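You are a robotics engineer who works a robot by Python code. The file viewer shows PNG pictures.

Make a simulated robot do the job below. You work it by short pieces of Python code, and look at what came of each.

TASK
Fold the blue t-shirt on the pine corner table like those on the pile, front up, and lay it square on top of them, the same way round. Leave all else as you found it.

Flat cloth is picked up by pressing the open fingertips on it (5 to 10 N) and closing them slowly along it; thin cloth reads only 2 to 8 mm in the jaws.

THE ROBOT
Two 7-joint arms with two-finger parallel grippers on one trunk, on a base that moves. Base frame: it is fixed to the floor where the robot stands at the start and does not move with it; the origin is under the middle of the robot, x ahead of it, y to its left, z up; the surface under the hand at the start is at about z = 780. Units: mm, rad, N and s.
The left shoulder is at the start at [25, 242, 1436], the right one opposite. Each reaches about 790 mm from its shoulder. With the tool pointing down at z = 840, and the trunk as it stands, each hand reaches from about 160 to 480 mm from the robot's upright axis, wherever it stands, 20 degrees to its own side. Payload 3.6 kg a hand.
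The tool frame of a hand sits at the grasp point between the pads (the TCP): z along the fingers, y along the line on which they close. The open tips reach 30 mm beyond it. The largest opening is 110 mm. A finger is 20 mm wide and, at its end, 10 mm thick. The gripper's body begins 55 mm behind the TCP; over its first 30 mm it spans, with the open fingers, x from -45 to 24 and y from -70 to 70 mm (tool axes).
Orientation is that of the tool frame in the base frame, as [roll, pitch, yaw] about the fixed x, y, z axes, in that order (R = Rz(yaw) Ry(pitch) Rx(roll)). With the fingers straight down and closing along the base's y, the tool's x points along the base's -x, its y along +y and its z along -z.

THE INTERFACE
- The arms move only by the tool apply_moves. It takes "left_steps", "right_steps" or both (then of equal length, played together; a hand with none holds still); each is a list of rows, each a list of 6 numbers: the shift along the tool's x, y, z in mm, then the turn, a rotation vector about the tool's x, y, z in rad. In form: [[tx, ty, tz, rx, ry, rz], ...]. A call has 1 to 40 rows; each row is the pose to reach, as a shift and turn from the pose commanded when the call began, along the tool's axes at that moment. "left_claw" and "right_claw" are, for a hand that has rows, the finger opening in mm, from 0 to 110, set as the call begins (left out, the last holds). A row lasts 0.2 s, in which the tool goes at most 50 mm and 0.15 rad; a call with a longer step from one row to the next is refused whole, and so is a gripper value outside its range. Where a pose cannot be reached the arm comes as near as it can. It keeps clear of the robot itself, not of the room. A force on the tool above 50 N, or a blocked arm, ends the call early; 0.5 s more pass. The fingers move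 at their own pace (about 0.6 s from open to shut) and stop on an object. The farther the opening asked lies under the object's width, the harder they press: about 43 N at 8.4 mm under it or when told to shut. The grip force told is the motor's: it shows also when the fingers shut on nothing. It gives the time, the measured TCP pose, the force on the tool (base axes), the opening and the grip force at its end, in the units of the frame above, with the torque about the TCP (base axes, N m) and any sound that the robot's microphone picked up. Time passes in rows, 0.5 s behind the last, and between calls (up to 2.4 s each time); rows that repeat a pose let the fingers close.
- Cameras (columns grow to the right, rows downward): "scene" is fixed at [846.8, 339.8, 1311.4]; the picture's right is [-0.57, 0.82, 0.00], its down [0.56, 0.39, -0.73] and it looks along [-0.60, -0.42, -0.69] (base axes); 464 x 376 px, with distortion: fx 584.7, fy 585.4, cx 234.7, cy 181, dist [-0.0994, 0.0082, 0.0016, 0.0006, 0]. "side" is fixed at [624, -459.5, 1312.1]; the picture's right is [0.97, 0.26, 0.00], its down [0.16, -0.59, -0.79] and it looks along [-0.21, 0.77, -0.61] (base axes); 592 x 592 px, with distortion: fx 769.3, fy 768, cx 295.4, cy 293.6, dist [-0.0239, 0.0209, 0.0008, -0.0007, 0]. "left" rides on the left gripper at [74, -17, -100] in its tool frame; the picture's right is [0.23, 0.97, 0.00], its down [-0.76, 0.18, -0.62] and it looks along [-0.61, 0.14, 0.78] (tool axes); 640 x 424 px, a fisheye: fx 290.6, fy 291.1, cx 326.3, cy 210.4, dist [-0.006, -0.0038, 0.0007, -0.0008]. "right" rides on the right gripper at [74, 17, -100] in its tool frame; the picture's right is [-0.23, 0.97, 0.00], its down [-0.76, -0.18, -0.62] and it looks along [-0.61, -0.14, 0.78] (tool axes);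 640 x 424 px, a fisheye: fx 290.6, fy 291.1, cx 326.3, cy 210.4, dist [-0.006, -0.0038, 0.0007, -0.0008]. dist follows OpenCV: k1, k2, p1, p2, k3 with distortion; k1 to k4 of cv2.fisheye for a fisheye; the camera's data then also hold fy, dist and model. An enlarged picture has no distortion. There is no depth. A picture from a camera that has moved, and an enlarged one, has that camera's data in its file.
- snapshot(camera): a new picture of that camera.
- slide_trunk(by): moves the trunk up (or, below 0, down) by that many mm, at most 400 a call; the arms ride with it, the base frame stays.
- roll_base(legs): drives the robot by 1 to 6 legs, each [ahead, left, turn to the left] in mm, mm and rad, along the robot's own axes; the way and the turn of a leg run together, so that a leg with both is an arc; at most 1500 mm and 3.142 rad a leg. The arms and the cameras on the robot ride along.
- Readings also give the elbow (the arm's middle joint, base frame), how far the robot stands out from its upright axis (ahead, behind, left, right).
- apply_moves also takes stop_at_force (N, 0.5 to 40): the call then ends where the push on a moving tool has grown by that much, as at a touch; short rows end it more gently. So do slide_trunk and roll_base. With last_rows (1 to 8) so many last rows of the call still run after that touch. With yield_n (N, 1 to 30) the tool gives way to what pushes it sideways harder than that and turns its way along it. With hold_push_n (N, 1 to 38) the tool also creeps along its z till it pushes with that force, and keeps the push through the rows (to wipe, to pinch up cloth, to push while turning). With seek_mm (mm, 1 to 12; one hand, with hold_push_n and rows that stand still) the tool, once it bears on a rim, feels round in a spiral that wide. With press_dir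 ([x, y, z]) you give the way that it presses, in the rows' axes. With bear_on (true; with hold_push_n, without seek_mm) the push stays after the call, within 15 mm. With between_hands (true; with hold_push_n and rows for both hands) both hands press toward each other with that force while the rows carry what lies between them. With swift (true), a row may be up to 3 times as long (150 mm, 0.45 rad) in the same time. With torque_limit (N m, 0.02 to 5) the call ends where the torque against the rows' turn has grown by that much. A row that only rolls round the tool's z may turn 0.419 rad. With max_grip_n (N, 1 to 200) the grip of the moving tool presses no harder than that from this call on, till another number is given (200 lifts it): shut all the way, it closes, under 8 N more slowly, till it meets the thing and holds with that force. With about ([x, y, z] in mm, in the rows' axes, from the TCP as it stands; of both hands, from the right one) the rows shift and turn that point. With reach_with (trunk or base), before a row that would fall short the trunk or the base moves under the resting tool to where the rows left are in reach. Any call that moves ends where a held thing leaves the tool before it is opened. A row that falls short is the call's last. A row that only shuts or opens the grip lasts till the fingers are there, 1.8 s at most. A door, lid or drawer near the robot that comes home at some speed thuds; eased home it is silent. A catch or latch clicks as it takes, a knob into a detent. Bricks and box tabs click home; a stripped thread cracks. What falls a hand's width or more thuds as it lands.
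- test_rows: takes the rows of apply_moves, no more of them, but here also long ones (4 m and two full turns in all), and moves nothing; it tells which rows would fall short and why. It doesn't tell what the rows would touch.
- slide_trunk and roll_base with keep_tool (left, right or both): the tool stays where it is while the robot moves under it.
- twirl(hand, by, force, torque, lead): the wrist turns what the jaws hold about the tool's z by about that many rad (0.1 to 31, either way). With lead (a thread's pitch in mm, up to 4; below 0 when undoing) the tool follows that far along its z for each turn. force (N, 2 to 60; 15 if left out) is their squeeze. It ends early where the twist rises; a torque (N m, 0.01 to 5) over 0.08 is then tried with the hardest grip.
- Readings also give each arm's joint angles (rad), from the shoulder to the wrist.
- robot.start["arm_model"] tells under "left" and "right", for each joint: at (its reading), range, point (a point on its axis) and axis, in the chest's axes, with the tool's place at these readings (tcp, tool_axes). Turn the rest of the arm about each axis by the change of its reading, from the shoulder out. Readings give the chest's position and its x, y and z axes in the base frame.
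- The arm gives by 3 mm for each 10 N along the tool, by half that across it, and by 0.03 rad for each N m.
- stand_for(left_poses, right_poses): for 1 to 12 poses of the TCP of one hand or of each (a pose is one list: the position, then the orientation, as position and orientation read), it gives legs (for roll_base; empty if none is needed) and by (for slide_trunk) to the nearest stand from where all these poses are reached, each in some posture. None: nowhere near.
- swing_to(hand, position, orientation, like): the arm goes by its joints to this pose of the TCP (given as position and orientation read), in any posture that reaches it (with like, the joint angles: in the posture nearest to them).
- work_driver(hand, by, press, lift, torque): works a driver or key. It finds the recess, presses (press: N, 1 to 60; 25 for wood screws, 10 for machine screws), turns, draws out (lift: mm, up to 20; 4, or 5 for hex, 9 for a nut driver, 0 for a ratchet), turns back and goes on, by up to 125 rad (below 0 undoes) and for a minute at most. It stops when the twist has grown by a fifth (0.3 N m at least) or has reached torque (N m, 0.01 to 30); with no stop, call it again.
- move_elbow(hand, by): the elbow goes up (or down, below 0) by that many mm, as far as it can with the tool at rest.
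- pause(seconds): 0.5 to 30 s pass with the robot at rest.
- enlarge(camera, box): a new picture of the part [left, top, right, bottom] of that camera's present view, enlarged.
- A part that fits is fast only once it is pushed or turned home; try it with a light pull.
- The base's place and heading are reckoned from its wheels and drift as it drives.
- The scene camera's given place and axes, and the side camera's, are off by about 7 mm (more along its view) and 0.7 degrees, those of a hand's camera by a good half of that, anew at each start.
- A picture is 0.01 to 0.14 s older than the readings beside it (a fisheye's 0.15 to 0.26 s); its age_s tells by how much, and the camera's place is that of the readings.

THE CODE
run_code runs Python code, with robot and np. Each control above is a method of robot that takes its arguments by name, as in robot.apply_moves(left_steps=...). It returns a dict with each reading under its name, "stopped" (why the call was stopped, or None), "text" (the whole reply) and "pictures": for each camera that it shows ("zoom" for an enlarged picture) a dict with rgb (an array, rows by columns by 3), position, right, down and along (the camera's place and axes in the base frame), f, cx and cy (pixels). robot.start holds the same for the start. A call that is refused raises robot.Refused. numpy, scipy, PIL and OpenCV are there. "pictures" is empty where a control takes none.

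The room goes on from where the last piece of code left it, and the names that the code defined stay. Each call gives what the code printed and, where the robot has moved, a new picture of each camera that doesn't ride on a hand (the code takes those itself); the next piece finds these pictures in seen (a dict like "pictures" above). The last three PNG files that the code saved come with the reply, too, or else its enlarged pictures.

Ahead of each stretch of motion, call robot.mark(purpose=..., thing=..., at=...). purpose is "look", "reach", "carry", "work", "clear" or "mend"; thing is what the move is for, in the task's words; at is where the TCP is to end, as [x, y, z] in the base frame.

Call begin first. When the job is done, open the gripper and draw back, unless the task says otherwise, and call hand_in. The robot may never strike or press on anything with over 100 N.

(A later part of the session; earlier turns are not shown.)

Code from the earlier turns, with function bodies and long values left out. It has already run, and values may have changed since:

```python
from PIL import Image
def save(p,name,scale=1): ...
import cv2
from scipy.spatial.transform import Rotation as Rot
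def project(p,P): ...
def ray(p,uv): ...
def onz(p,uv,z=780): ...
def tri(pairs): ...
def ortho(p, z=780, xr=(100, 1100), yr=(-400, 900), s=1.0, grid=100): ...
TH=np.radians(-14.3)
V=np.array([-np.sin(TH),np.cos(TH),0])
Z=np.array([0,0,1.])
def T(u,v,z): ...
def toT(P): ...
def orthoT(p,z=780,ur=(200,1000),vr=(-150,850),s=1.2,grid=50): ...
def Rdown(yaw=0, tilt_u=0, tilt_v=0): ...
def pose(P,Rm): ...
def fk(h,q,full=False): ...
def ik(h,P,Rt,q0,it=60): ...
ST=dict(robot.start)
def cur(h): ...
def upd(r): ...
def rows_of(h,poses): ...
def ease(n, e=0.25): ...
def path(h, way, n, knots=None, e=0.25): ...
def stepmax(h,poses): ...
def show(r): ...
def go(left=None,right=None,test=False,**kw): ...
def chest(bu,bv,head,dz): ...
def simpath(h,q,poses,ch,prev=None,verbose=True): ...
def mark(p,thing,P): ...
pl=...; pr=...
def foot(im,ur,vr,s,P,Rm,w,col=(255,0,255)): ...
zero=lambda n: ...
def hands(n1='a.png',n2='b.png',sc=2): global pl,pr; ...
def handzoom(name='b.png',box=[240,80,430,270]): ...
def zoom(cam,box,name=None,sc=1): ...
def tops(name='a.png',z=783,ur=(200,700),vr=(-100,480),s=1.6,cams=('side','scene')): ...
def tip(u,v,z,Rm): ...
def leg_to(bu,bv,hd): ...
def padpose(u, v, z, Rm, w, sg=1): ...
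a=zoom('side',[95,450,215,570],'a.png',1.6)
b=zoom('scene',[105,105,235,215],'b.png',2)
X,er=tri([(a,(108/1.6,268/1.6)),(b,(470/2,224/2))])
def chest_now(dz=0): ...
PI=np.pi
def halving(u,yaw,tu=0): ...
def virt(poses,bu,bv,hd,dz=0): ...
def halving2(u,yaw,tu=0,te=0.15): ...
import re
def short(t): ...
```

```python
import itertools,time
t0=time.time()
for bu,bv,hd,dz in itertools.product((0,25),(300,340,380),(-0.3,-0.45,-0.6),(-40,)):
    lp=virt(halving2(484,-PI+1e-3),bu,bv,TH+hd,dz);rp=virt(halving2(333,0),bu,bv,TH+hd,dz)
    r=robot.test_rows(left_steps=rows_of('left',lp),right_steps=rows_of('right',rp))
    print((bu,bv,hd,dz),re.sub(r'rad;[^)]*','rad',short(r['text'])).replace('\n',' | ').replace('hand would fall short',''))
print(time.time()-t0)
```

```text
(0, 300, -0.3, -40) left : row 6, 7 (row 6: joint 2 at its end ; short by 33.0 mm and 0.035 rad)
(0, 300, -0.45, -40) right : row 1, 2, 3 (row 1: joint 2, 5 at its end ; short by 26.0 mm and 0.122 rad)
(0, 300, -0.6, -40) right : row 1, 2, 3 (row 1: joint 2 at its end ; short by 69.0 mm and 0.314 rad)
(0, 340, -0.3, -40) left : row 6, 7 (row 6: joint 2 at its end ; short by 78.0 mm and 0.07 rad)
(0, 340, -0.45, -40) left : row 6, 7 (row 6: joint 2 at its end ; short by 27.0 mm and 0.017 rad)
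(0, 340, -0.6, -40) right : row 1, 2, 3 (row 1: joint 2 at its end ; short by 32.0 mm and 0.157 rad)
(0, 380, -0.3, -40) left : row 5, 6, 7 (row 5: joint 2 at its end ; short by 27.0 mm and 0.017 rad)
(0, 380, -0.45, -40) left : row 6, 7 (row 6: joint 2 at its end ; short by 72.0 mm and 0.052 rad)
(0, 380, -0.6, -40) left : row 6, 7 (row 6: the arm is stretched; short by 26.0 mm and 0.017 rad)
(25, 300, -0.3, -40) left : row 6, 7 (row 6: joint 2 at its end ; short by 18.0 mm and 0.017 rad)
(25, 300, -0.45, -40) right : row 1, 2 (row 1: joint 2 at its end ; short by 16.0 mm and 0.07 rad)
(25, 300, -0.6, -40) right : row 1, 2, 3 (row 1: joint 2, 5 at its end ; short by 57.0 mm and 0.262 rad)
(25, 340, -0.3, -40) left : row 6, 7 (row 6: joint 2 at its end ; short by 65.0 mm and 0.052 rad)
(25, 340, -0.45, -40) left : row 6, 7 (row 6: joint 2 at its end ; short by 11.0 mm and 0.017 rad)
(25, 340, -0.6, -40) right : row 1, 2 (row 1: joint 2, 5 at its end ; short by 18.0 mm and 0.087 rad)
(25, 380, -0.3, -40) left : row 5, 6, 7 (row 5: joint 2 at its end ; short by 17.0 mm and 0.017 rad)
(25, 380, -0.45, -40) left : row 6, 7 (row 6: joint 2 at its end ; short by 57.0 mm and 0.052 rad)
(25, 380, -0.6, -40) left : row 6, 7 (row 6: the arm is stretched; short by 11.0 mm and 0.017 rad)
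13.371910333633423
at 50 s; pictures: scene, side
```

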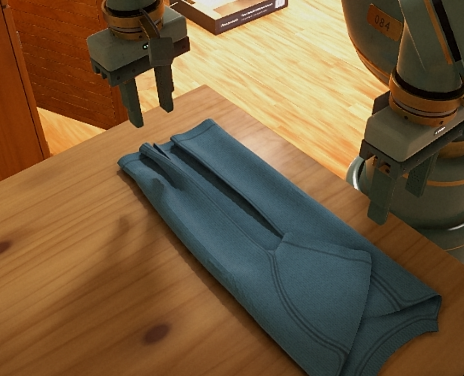

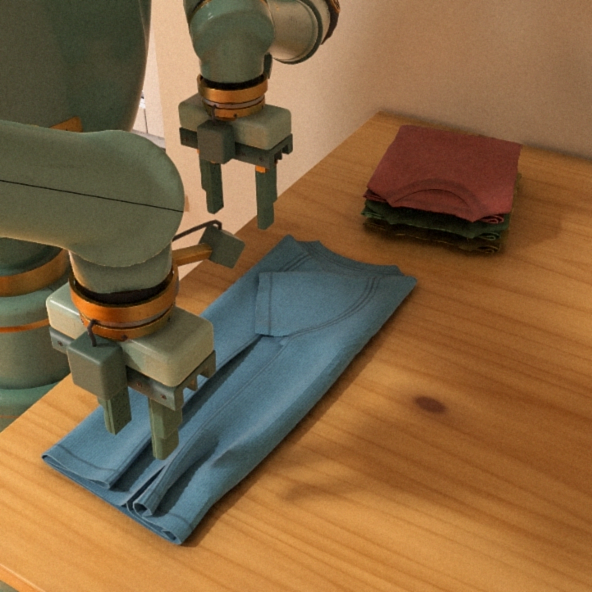

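```python
def halving3(u,yaw,tue=0.12,te=0.15):
    return [(T(u,388,870),Rdown(yaw)),(T(u,388,813),Rdown(yaw)),(T(u,320,915),Rdown(yaw)),(T(u-5,215,958),Rdown(yaw,tue/3)),(T(u-10,110,915),Rdown(yaw,tue*0.8,te/2)),(T(u-14,68,835),Rdown(yaw,tue,te)),(T(u-14,40,835),Rdown(yaw,tue,-0.25)),(T(u-14,-20,835),Rdown(yaw,tue,-0.25))]
for bu,bv,hd,dz in itertools.product((25,40),(325,345),(-0.42,-0.47,-0.52),(-40,-80)):
    lp=virt(halving3(484,-PI+1e-3),bu,bv,TH+hd,dz);rp=virt(halving3(333,0),bu,bv,TH+hd,dz)
    r=robot.test_rows(left_steps=rows_of('left',lp),right_steps=rows_of('right',rp))
    print((bu,bv,hd,dz),re.sub(r'rad;[^)]*','rad',short(r['text'])).replace('\n',' | ').replace('hand would fall short',''))
```

```text
(25, 325, -0.42, -40) left : row 8 (row 8: joint 2 at its end ; short by 8.0 mm and 0.0 rad)
(25, 325, -0.42, -80) every row is in reach
(25, 325, -0.47, -40) right : row 2 (row 2: the arm would meet the robot's body; short by 7.0 mm and 0.0 rad)
(25, 325, -0.47, -80) every row is in reach
(25, 325, -0.52, -40) right : row 1, 2 (row 1: the arm would meet the robot's body; short by 11.0 mm and 0.052 rad)
(25, 325, -0.52, -80) right : row 1, 2 (row 1: joint 2, 5 at its end ; short by 11.0 mm and 0.052 rad)
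(25, 345, -0.42, -40) left : row 6, 8 (row 6: joint 2 at its end ; short by 12.0 mm and 0.017 rad)
(25, 345, -0.42, -80) left : row 8 (row 8: joint 2 at its end ; short by 14.0 mm and 0.0 rad)
(25, 345, -0.47, -40) left : row 8 (row 8: joint 2 at its end ; short by 11.0 mm and 0.0 rad)
(25, 345, -0.47, -80) every row is in reach
(25, 345, -0.52, -40) every row is in reach
(25, 345, -0.52, -80) every row is in reach
(40, 325, -0.42, -40) every row is in reach
(40, 325, -0.42, -80) right : row 4, 5, 6 (row 4: the arm would meet the robot's body; short by 103.0 mm and 0.052 rad)
(40, 325, -0.47, -40) every row is in reach
(40, 325, -0.47, -80) left : row 6 (row 6: the arm would meet the other arm; short by 23.0 mm and 0.017 rad) | right : row 4, 5, 6 (row 4: the arm would meet the robot's body; short by 108.0 mm and 0.052 rad)
(40, 325, -0.52, -40) right : row 1, 2 (row 1: the arm would meet the robot's body; short by 4.0 mm and 0.017 rad)
(40, 325, -0.52, -80) left : row 6 (row 6: the arm would meet the other arm; short by 11.0 mm and 0.017 rad) | right : row 1, 2, 4, 5, 6 (row 1: joint 2, 5 at its end ; short by 6.0 mm and 0.035 rad)
(40, 345, -0.42, -40) left : row 6, 8 (row 6: joint 2 at its end ; short by 7.0 mm and 0.0 rad)
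(40, 345, -0.42, -80) left : row 8 (row 8: joint 2 at its end ; short by 9.0 mm and 0.0 rad)
(40, 345, -0.47, -40) left : row 8 (row 8: joint 2 at its end ; short by 7.0 mm and 0.0 rad)
(40, 345, -0.47, -80) every row is in reach
(40, 345, -0.52, -40) every row is in reach
(40, 345, -0.52, -80) every row is in reach
at 50 s; pictures: scene, side
```

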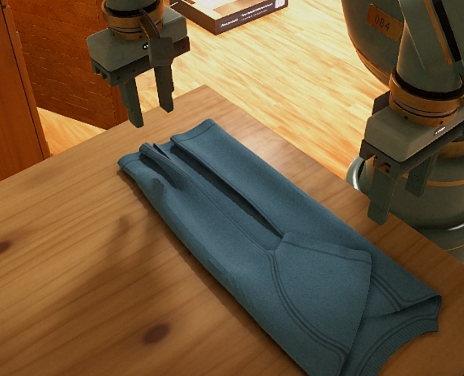

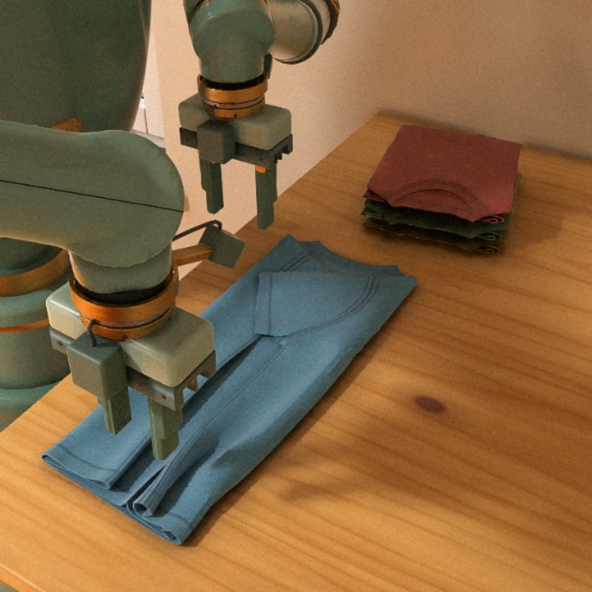

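```python
leg=leg_to(28,340,TH-0.49);print(leg)
mark('reach','blue t-shirt, both shoulders',T(484,386,815))
r=upd(robot.roll_base(legs=[leg]));show(r)
print(toT([*ST['robot x, y, heading'][:2],0]),ST['robot x, y, heading'][2]-TH)
hands('b.png')
Image.fromarray(np.hstack([orthoT(pl,787,(270,530),(150,470),2.5,25),orthoT(pr,787,(270,530),(-60,200),2.5,25)])).save('a.png')
```

```text
[-60.04743261713189, 107.59852842115279, -0.2945820830351891]
t 52.1 stopped None
left uvz [306.3 369.5 891.8] z-axis [ 0. -0. -1.] y [ 0.96 -0.29  0.  ] F [0.0, 0.1, -0.1] w 56.0 grip 0.1 elbow [ 314.  647. 1002.] q [0.234, 0.614, -0.906, 2.405, 1.515, -2.515, 0.784]
right uvz [331.8  41.3 893.1] z-axis [-0.05  0.01 -1.  ] y [ 0.96 -0.29 -0.05] F [0.3, -0.3, 0.2] w 36.0 grip 0.0 elbow [ 158. -136. 1224.] q [1.56, 0.48, -2.053, 1.77, -2.087, 1.297, -0.787]
base [112.1, 319.3, -0.736] chest [137.5, 303.7, 1266.8] out [470.0, 310.0, 480.0, 430.0]
[ 29.75987873 337.09531236   0.        ] -0.48641791696481085
at 52 s; pictures: scene, side, b.png, a.png
```

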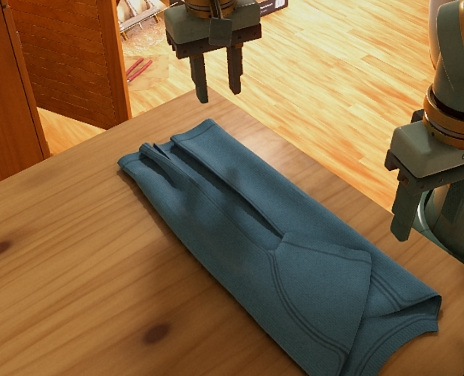

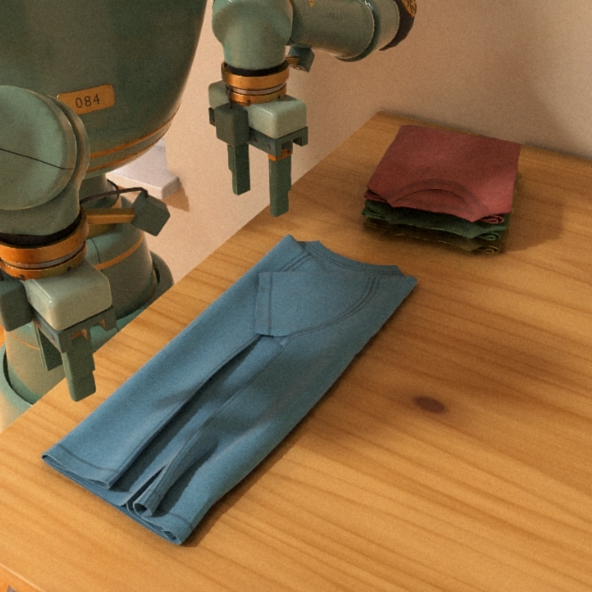

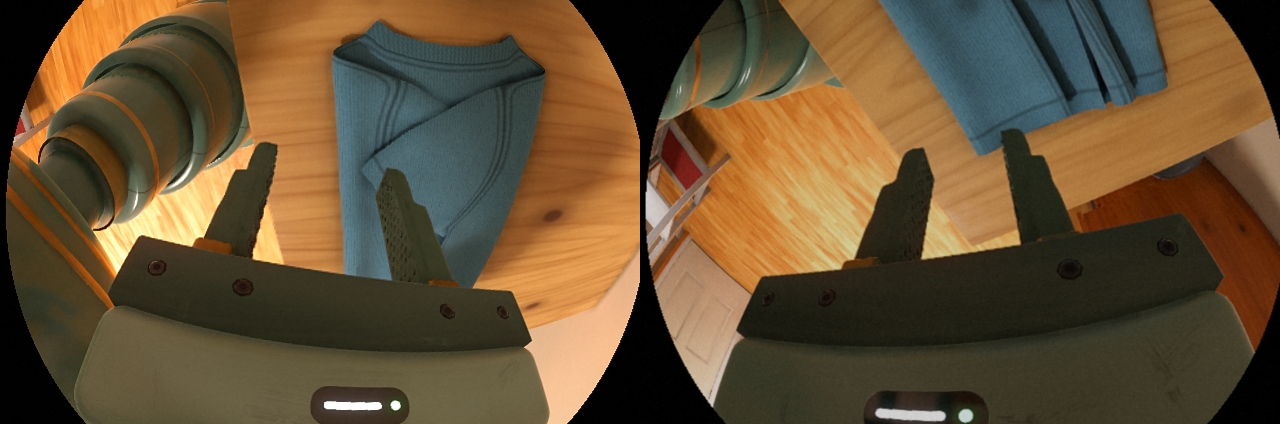

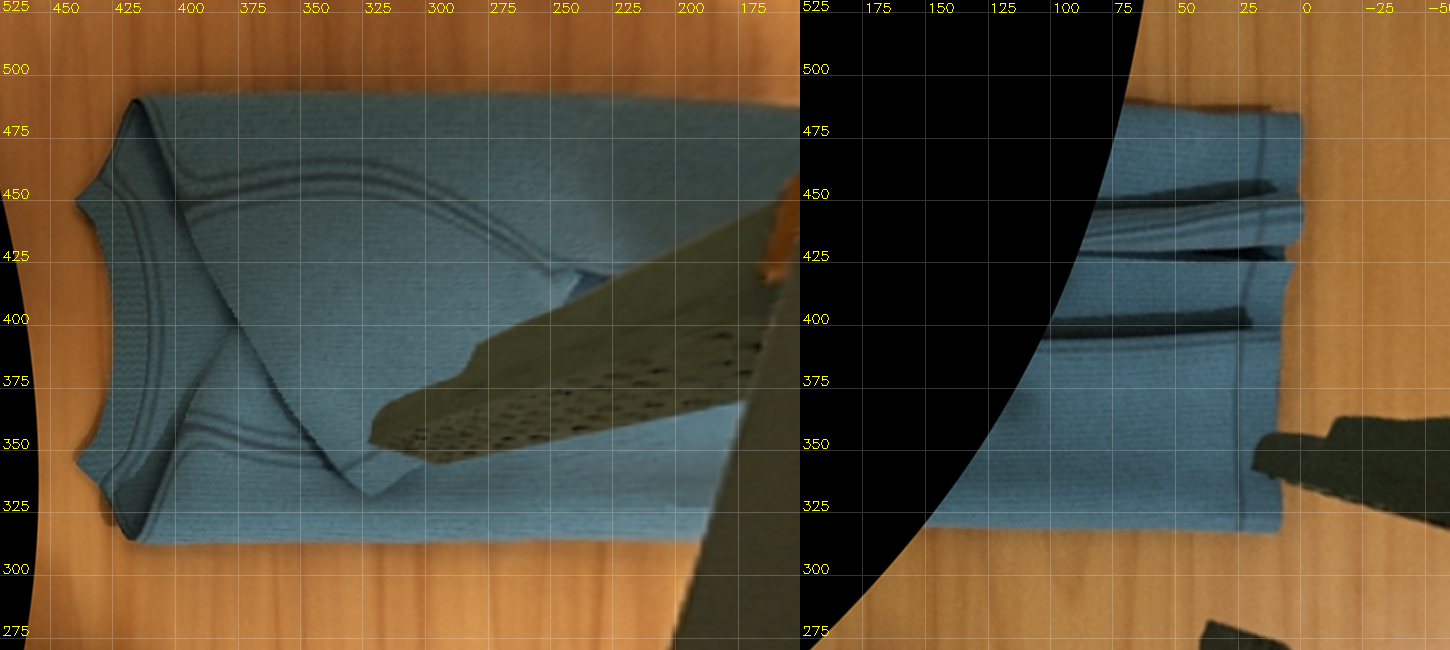

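```python
YL=-PI+1e-3
RLs=Rdown(YL,0,-0.05);RRs=Rdown(0,0,-0.05)
lp=path('left',[(T(430,385,888),Rdown(-2.45)),(T(477,394.5,884),RLs)],18,[0,0.5,1],e=0.15)
rp=path('right',[(T(335,210,892),Rdown(-0.9)),(T(328,394.5,888),RRs)],18,[0,0.5,1],e=0.15)
print(stepmax('left',lp),stepmax('right',rp))
t=go(lp,rp,test=True)
if 'every row' in t['text']:
    r=go(lp,rp,left_claw=38,right_claw=38)
    r=upd(robot.slide_trunk(by=-48));show(r)
    hands('b.png')
    ur=(280,530);s=3;vr=(300,480)
    a=foot(orthoT(pl,785,ur,vr,s,25),ur,vr,s,*cur('left'),38)
    b=foot(orthoT(pr,788,ur,vr,s,25),ur,vr,s,*cur('right'),38)
    Image.fromarray(np.hstack([a,b])).save('a.png')
```

```text
(np.float64(18.639909203419144), 0.08846413266591688) (np.float64(24.041854535534465), 0.12361366351662081)
every row is in reach
t 56.1 stopped None
left uvz [476.7 394.1 884.1] z-axis [ 0.   -0.04 -1.  ] y [ 0.   -1.    0.04] F [-0.2, -0.1, -0.2] w 36.8 grip 0.0 elbow [ 350.  659. 1029.] q [0.325, 0.691, -0.525, 2.018, 1.531, -2.199, -1.18]
right uvz [328.4 394.1 888. ] z-axis [-0.   -0.05 -1.  ] y [ 0.    1.   -0.05] F [0.3, -0.5, 0.5] w 39.2 grip 0.2 elbow [ 234.  132. 1112.] q [1.08, -0.41, -1.763, 1.332, -2.705, 1.881, -2.417]
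base [112.0, 319.0, -0.736] chest [137.3, 303.2, 1267.4] out [450.0, 310.0, 510.0, 310.0]
["left joints allow a turn about the tool's z of: [1.745, -4.189]", "right joints allow a turn about the tool's z of: [5.411, -0.524]"]
t 57.3 stopped None
left uvz [476.8 394.2 836.7] z-axis [ 0.01 -0.05 -1.  ] y [ 0.   -1.    0.05] F [-0.2, 0.1, 0.0] w 36.8 grip 0.0 elbow [ 415.  685. 1054.] q [0.663, 0.96, -1.0, 2.068, 1.511, -1.789, -1.143]
right uvz [327.9 394.  840.3] z-axis [ 0.   -0.05 -1.  ] y [ 0.    1.   -0.05] F [0.1, -0.3, 0.3] w 39.2 grip 0.1 elbow [ 240.  128. 1054.] q [1.079, -0.41, -1.751, 1.365, -2.773, 1.934, -2.419]
base [112.0, 319.0, -0.734] chest [146.2, 295.0, 1219.0] out [450.0, 310.0, 560.0, 310.0]
at 57 s; pictures: scene, side, b.png, a.png
```

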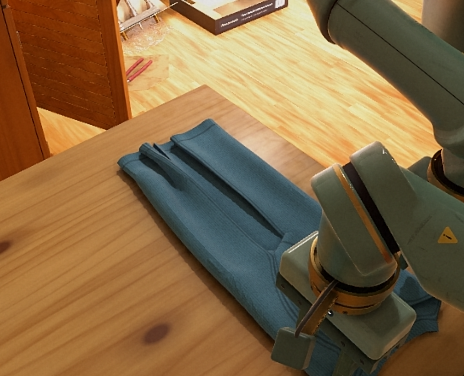

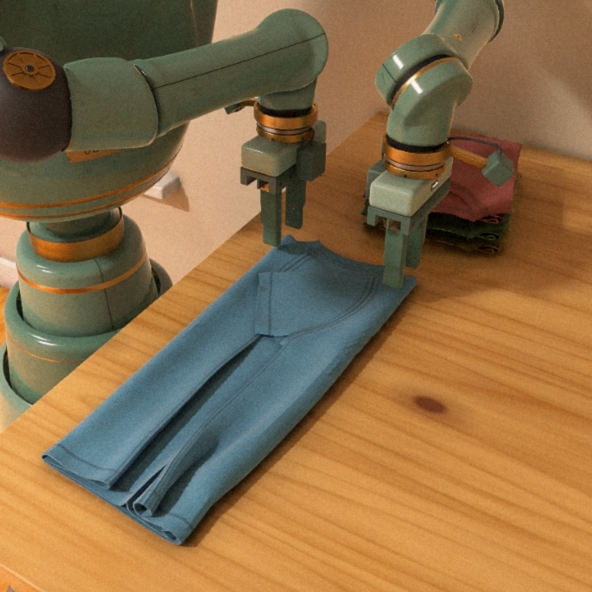

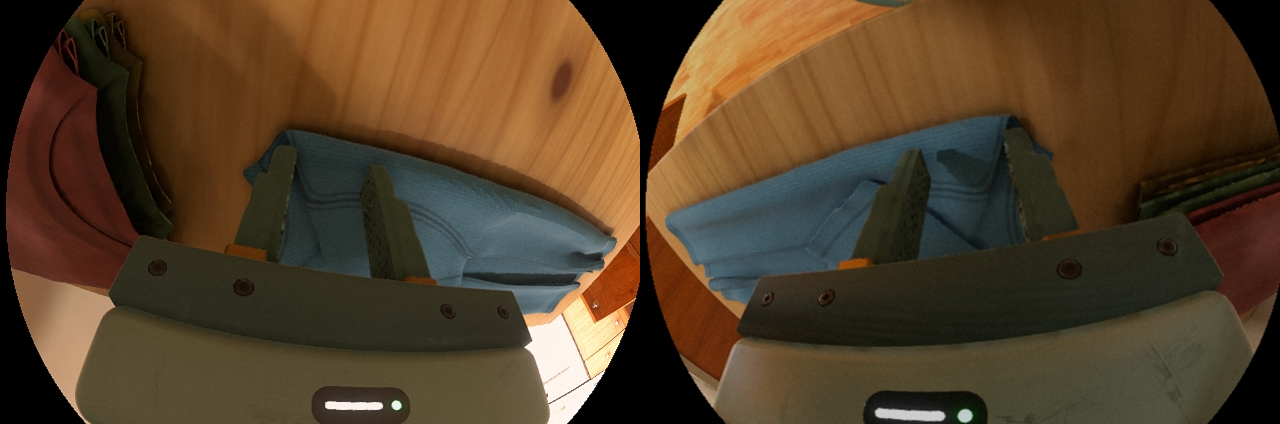

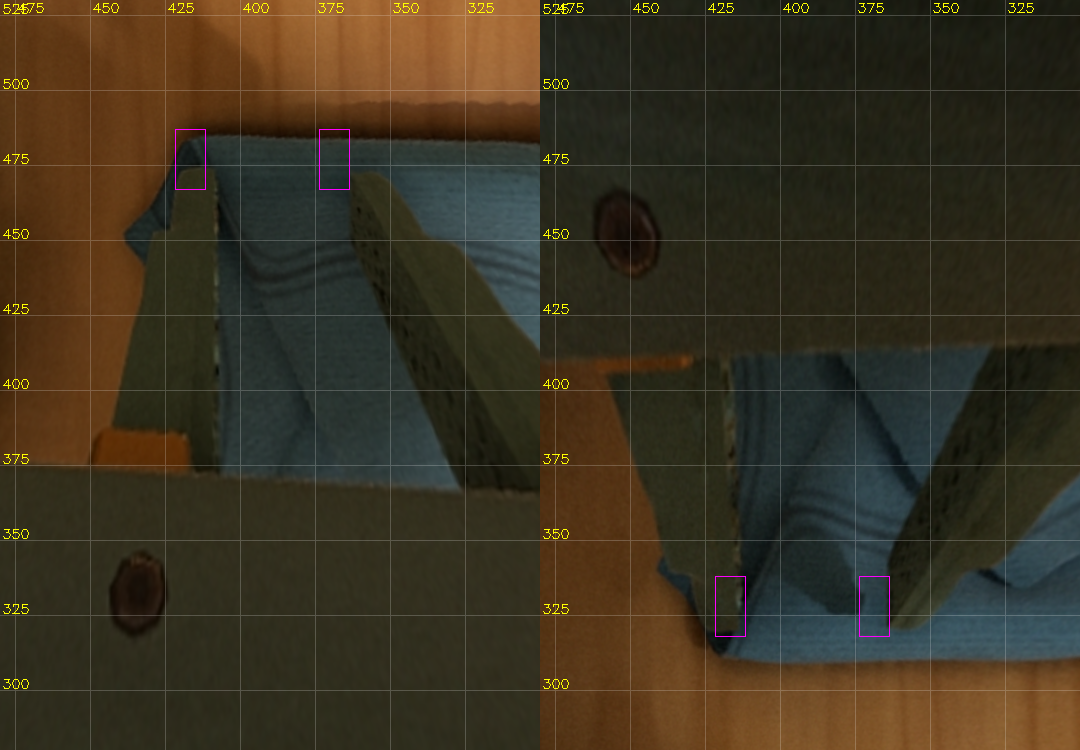

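```python
lp=path('left',[(T(473,394.5,819),RLs)],3);rp=path('right',[(T(325,396,823),RRs)],3)
t=go(lp,rp,test=True)
if 'every row' in t['text']:
    r=go(lp,rp)
    r=upd(robot.apply_moves(left_steps=zero(6),right_steps=zero(6),hold_push_n=7));show(r)
    handzoom('c.png')
    if min(ST['left_contact_force'][2],ST['right_contact_force'][2])>4:
        r=upd(robot.apply_moves(left_steps=zero(7),right_steps=zero(7),hold_push_n=7,left_claw=0,right_claw=0,max_grip_n=7.5));show(r)
    hands('b.png');handzoom('a.png')
```

```text
every row is in reach
t 58.6 stopped None
left uvz [473.1 394.4 818.7] z-axis [-0.   -0.05 -1.  ] y [ 0.   -1.    0.05] F [-0.2, -0.1, 0.3] w 36.8 grip 0.1 elbow [ 410.  682. 1047.] q [0.632, 0.939, -1.009, 2.033, 1.464, -1.754, -1.169]
right uvz [325.5 395.5 823.6] z-axis [-0.   -0.05 -1.  ] y [ 0.    1.   -0.05] F [0.2, -0.3, 0.5] w 38.0 grip 0.0 elbow [ 230.  133. 1042.] q [1.018, -0.408, -1.752, 1.326, -2.827, 1.925, -2.443]
base [112.0, 319.0, -0.736] chest [146.6, 294.7, 1219.5] out [450.0, 310.0, 560.0, 310.0]
["left joints allow a turn about the tool's z of: [1.745, -4.189]", "right joints allow a turn about the tool's z of: [0.0, -0.524]"]
t 60.0 stopped None
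left uvz [472.9 393.9 812.4] z-axis [-0.   -0.05 -1.  ] y [ 0.   -1.    0.05] F [1.2, -0.4, 6.1] w 36.8 grip 0.0 elbow [ 408.  681. 1044.] q [0.621, 0.93, -1.011, 2.016, 1.442, -1.738, -1.183]
right uvz [324.3 395.3 815.1] z-axis [ 0.   -0.05 -1.  ] y [ 0.    1.   -0.05] F [-0.1, -0.1, 5.3] w 38.0 grip 0.4 elbow [ 228.  135. 1038.] q [1.002, -0.408, -1.765, 1.309, -2.827, 1.902, -2.44]
base [112.1, 319.0, -0.736] chest [145.8, 294.8, 1219.5] out [450.0, 310.0, 550.0, 310.0]
["left joints allow a turn about the tool's z of: [1.745, -4.189]", "right joints allow a turn about the tool's z of: [0.0, -0.524]"]
t 63.7 stopped None
left uvz [472.8 393.7 812.5] z-axis [-0.01 -0.05 -1.  ] y [-0.   -1.    0.05] F [-1.1, -0.4, 6.8] w 9.6 grip 5.5 elbow [ 408.  683. 1044.] q [0.618, 0.934, -1.009, 2.016, 1.442, -1.726, -1.199]
right uvz [324.9 394.6 815.6] z-axis [-0.   -0.05 -1.  ] y [-0.    1.   -0.05] F [0.1, -1.0, 7.0] w 8.0 grip 9.3 elbow [ 229.  134. 1039.] q [1.007, -0.408, -1.765, 1.307, -2.817, 1.901, -2.44]
base [112.0, 319.0, -0.736] chest [145.6, 294.6, 1219.5] out [450.0, 310.0, 550.0, 310.0]
["left joints allow a turn about the tool's z of: [1.745, -4.189]", "right joints allow a turn about the tool's z of: [0.0, -0.524]"]
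at 64 s; pictures: scene, side, c.png, b.png, a.png
```

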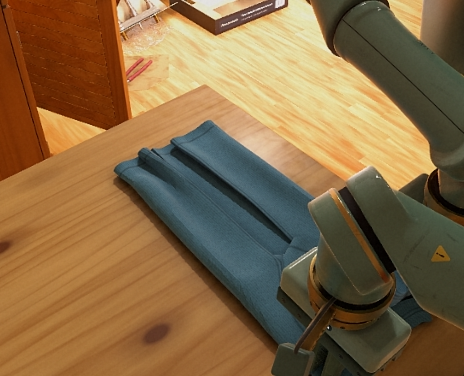

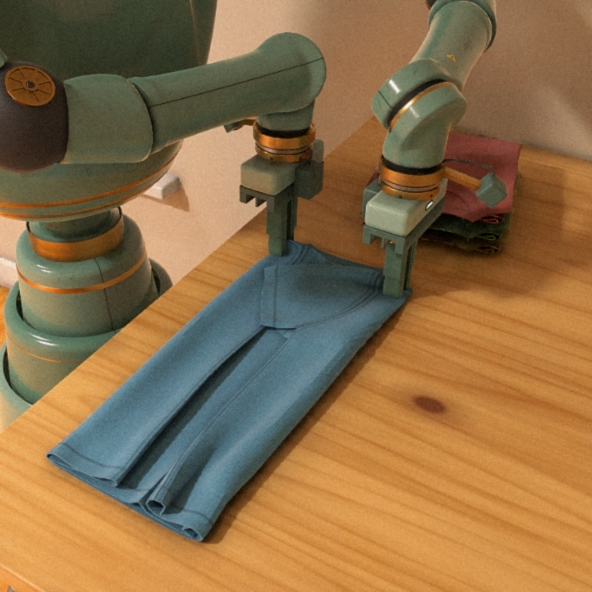

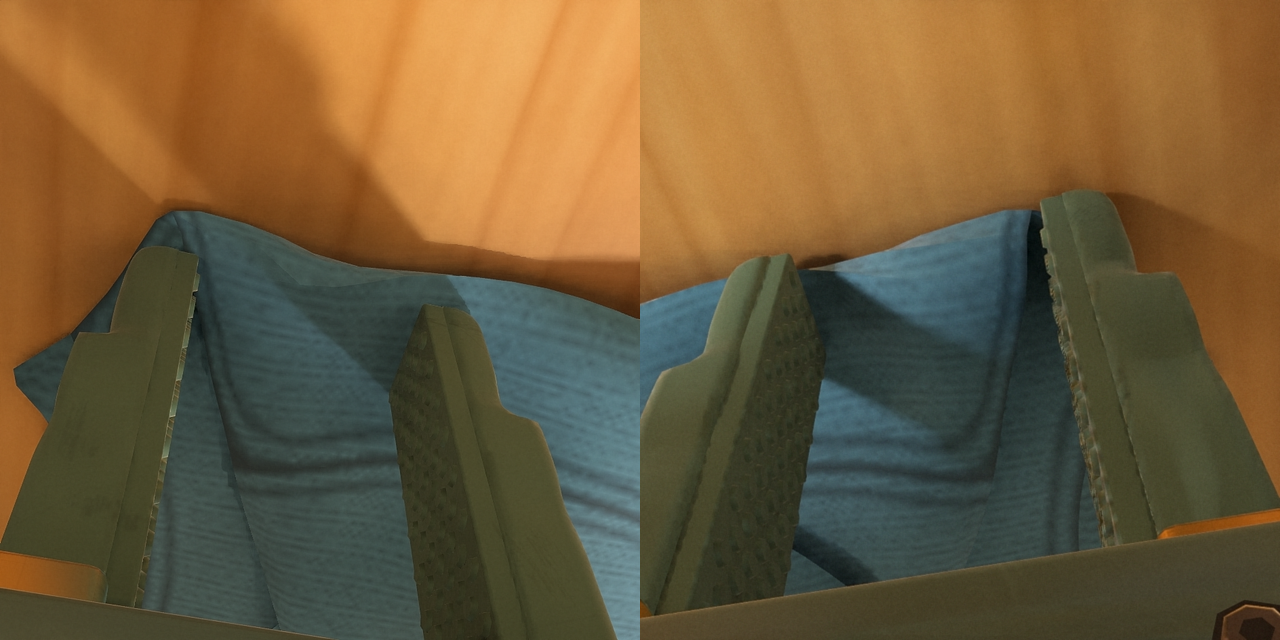

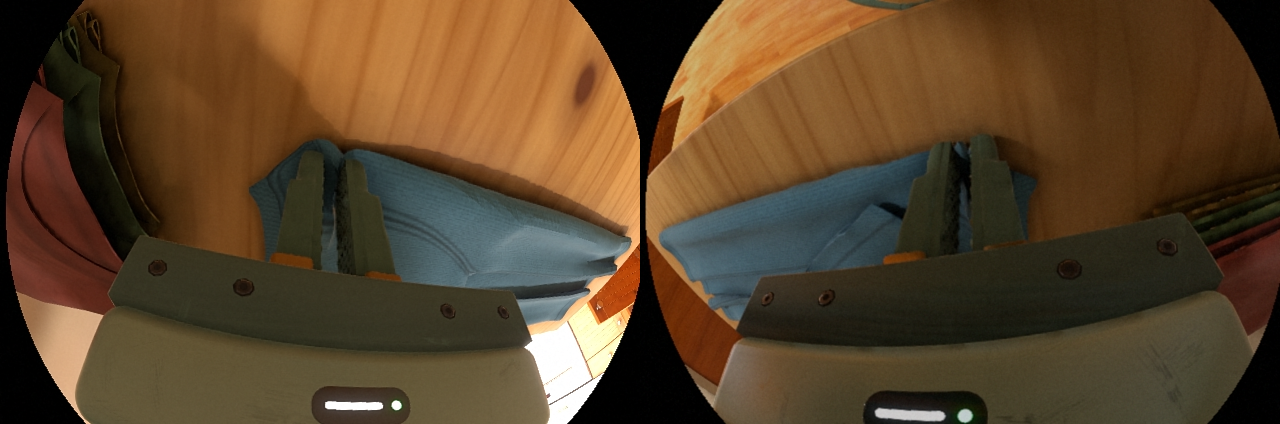

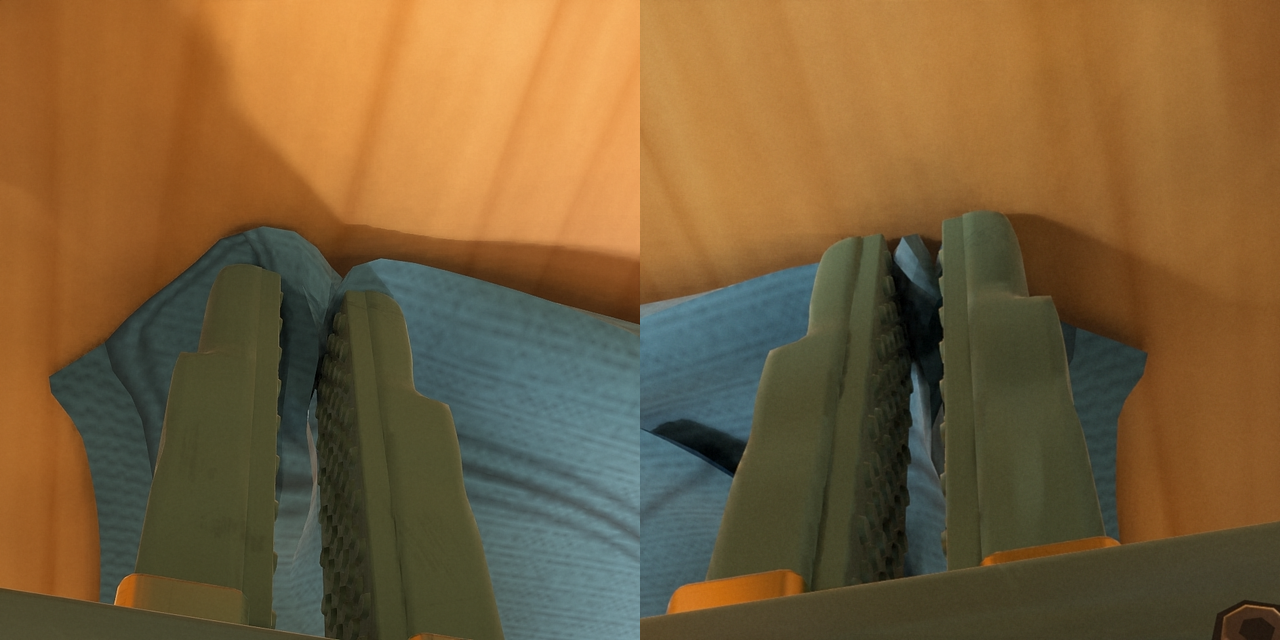

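```python
sd=robot.snapshot(camera='side')['pictures']['side'];sc=robot.snapshot(camera='scene')['pictures']['scene']
Image.fromarray(np.hstack([orthoT(sd,785,(260,540),(-50,460),2,25),orthoT(sc,785,(260,540),(-50,300),2,25)])).save('a.png')
a=zoom('side',[255,205,325,275]);b=zoom('side',[360,240,430,310])
for z_,h in ((a,'right'),(b,'left')):
    P,Rm=cur(h);w=ST[h+'_gripper_width']
    for sx in (-10,10):
        for sy in (-1,1):
            q=project(z_,P+Rm@np.array([sx,sy*(w/2+10),30]));cv2.circle(z_['rgb'],(int(q[0]),int(q[1])),3,(255,0,255),-1)
Image.fromarray(np.hstack([a['rgb'],b['rgb']])).save('b.png')
c=zoom('side',[35,420,235,560],'c.png',1.6)
```

```text
at 64 s; pictures: a.png, b.png, c.png
```

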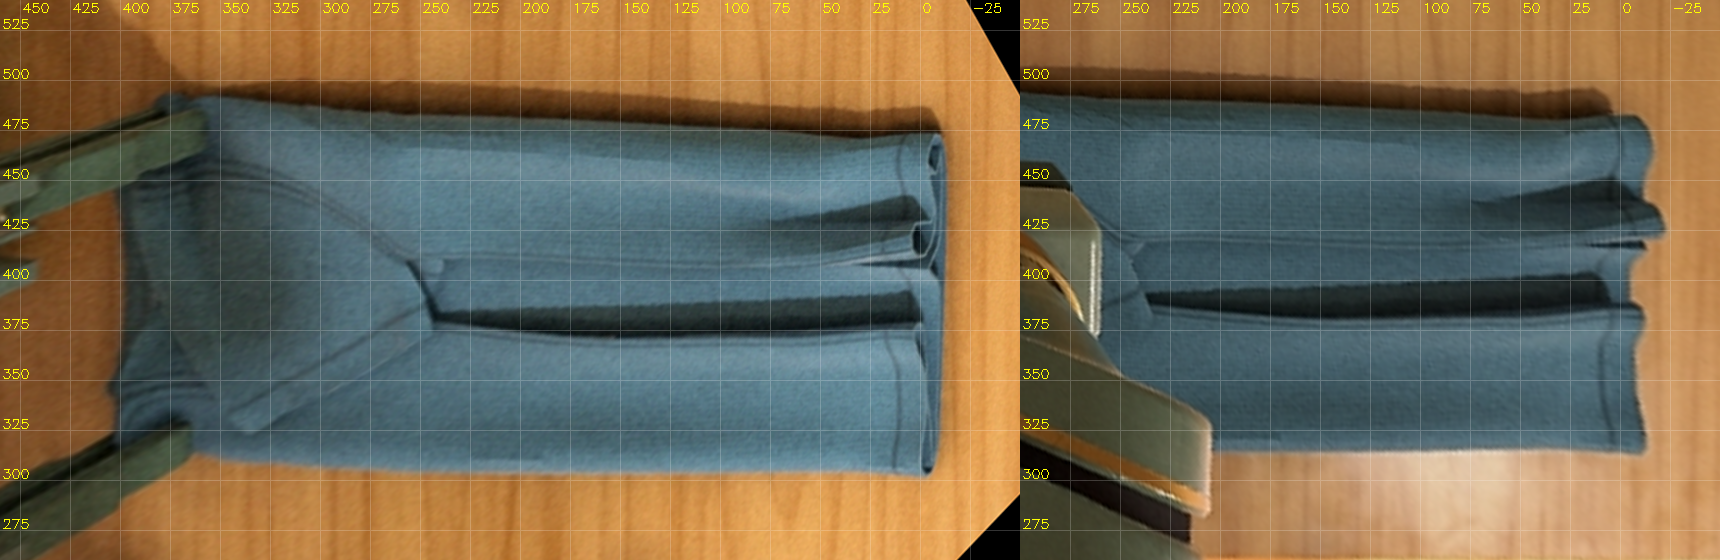

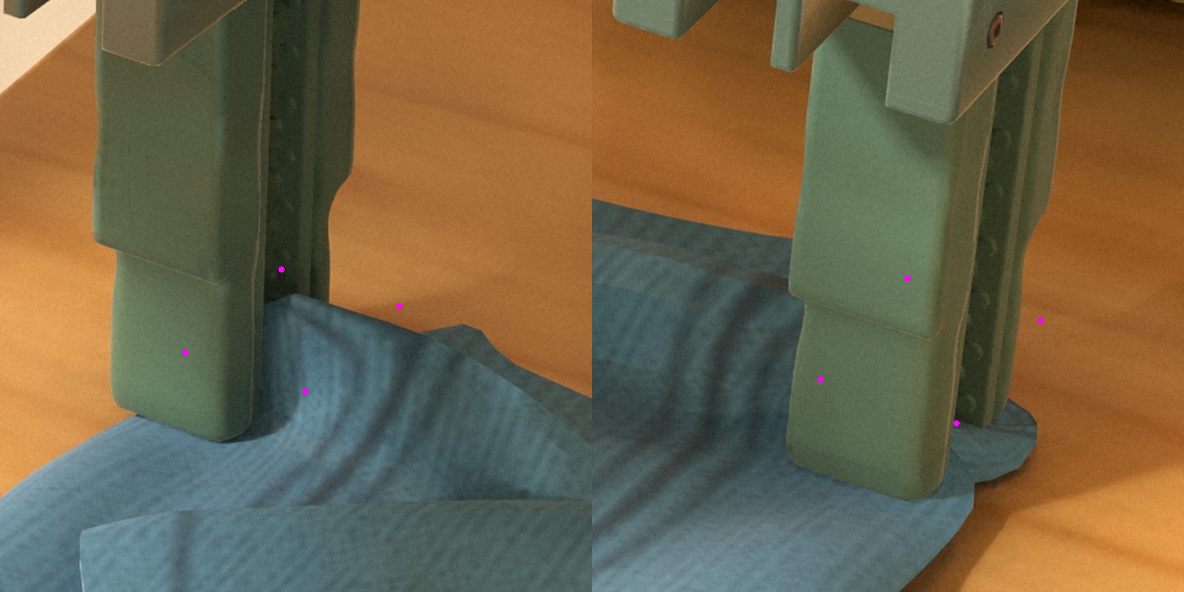

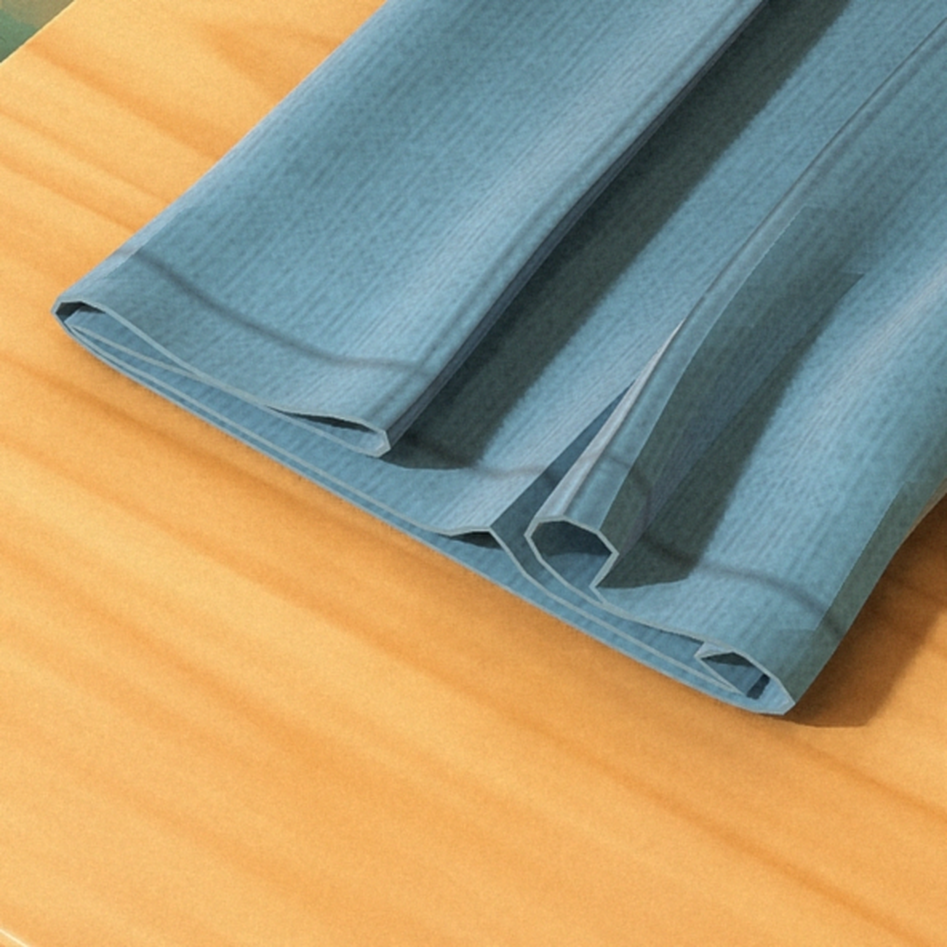

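```python
for z_,h,obs,tp in ((a,'right',((112,406),(240,443)),((185,353),(305,392))),(b,'left',((786-592,462),(930-592,503)),((821-592,380),(956-592,424)))):
    o=np.mean([toT(onz(z_,q,785)) for q in obs],0);P,Rm=cur(h);w=ST[h+'_gripper_width']
    told=toT(P+30*Rm[:,2]-V*(w/2+10));print(h,np.round(o,1),np.round(told,1),np.round(told-o,1))
```

```text
right [321.8 364.5 785. ] [324.8 379.  785.6] [ 3.  14.5  0.6]
left [477.  356.7 785. ] [472.7 377.2 782.5] [-4.4 20.5 -2.5]
at 64 s; pictures: none, as the robot has not moved
```

```python
def arc(u0,u1,yaw,v0,v1,zt,tu,te):
    return [tip(u0,v0-45,zt+100,Rdown(yaw,0,-0.03)),tip((u0+u1)/2,222,zt+153,Rdown(yaw,tu/3,0.0)),tip(u1,118,zt+116,Rdown(yaw,tu*0.8,te/2)),tip(u1,v1,zt+32,Rdown(yaw,tu,te))]
kn=[0,0.25,0.53,0.79,1]
for tu,te in [(0,0.25),(0.05,0.2),(0.1,0.15)]:
    lp=path('left',arc(473,471,YL,392,75,780,tu,te),20,kn,e=0.2);rp=path('right',arc(325,323,0,393,73,783,tu,te),20,kn,e=0.2)
    ext_l=[padpose(471,15,803,Rdown(YL,tu,-0.25),56,-1)];ext_r=[padpose(323,15,806,Rdown(0,tu,-0.25),56,1)]
    print(tu,te,stepmax('left',lp));t=go(lp+ext_l,rp+ext_r,test=True)
    if 'every row' in t['text']: break
if 'every row' in t['text']:
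    mark('work','blue t-shirt: fold the collar half onto the hem half',lp[-1][0])
    r=go(lp,rp,left_claw=0,right_claw=0,max_grip_n=20)
    hands('b.png');tops(z=790,ur=(250,560),vr=(-80,300),s=2.2)
```

```text
0 0.25 (np.float64(33.05887418643069), 0.03602756892230511)
left hand would fall short: row 20 (row 20: joint 2 at its end (1 is at the shoulder); short by 7.0 mm and 0.017 rad; another posture of the arm reaches the last pose; with reach_with the robot looks for a place from which the rows are in reach)
0.05 0.2 (np.float64(33.07381494560476), 0.02896568741177259)
every row is in reach
t 68.2 stopped None
left uvz [470.2  68.9 836.6] z-axis [ 0.05  0.2  -0.98] y [ 0.   -0.98 -0.2 ] F [-0.4, 0.2, 1.7] w 4.0 grip 20.8 elbow [ 373.  298. 1089.] q [1.21, -0.305, -1.297, 0.562, 1.504, -1.929, -1.169]
right uvz [322.   66.9 841.2] z-axis [ 0.05  0.2  -0.98] y [-0.    0.98  0.2 ] F [0.2, -0.2, 1.1] w 5.6 grip 21.6 elbow [ 102. -159. 1093.] q [1.213, 0.658, -1.616, 1.913, -2.351, 1.431, -2.756]
base [112.0, 319.0, -0.736] chest [146.5, 294.2, 1218.4] out [610.0, 310.0, 310.0, 470.0]
["left joints allow a turn about the tool's z of: [1.745, -4.189]", "right joints allow a turn about the tool's z of: [6.109, -0.524]"]
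at 68 s; pictures: scene, side, b.png, a.png
```

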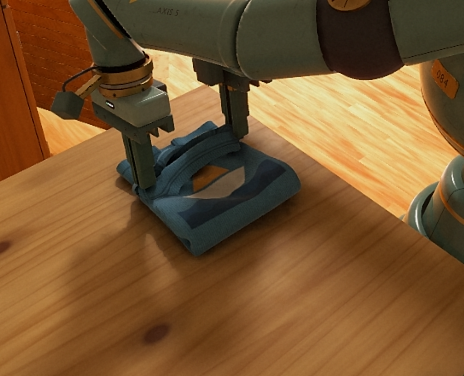

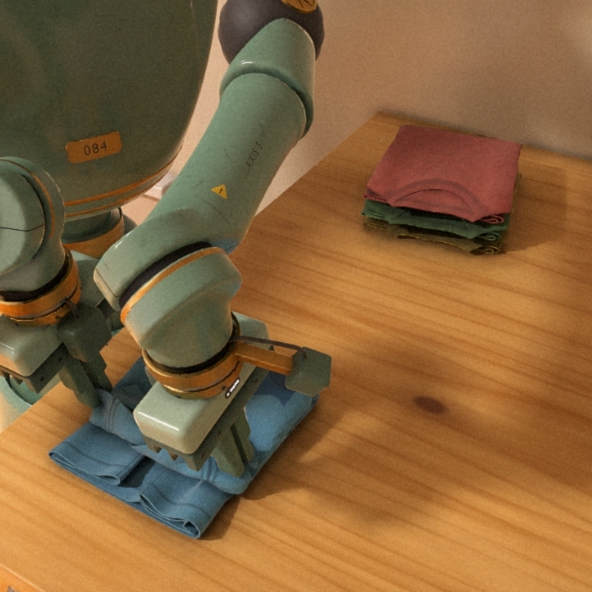

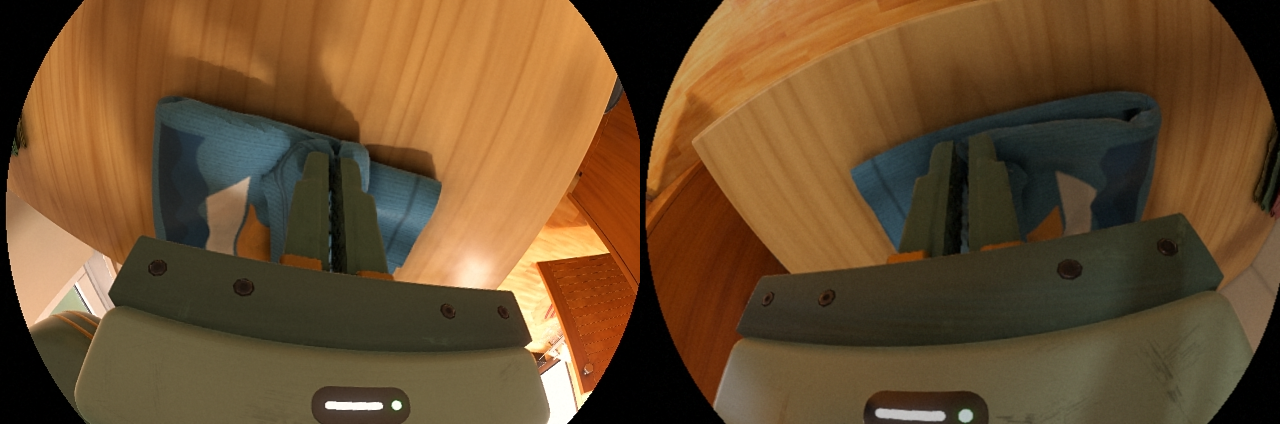

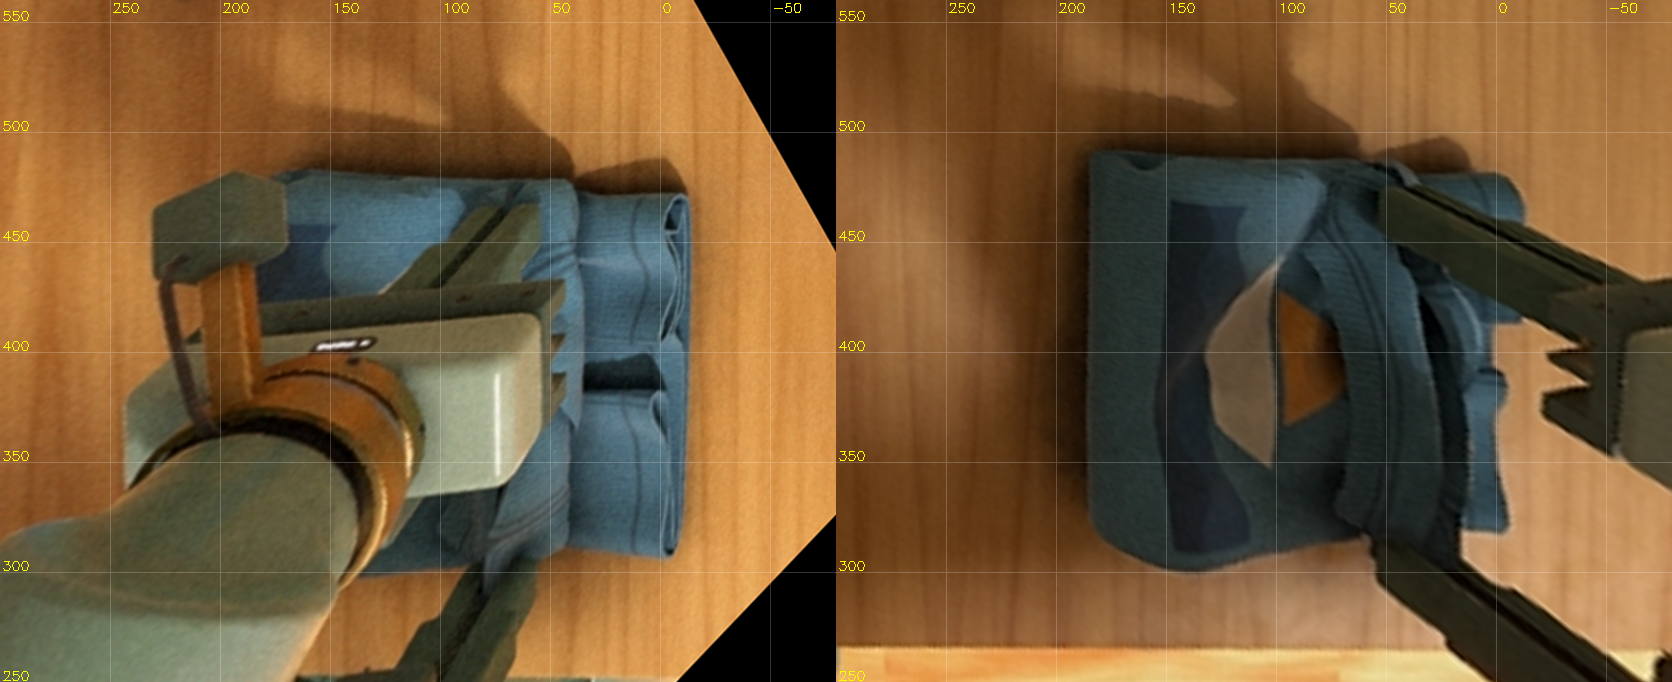

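```python
Image.fromarray(np.hstack([orthoT(pl,790,(380,540),(-30,250),3,25),orthoT(pr,793,(270,430),(-30,250),3,25)])).save('a.png')
a=zoom('left',[140,60,460,260]);b=zoom('right',[200,60,540,260])
Image.fromarray(np.hstack([a['rgb'],b['rgb']])).save('b.png')
c=zoom('scene',[110,110,310,270],'c.png',2.2)
```

```text
at 68 s; pictures: a.png, b.png, c.png
```

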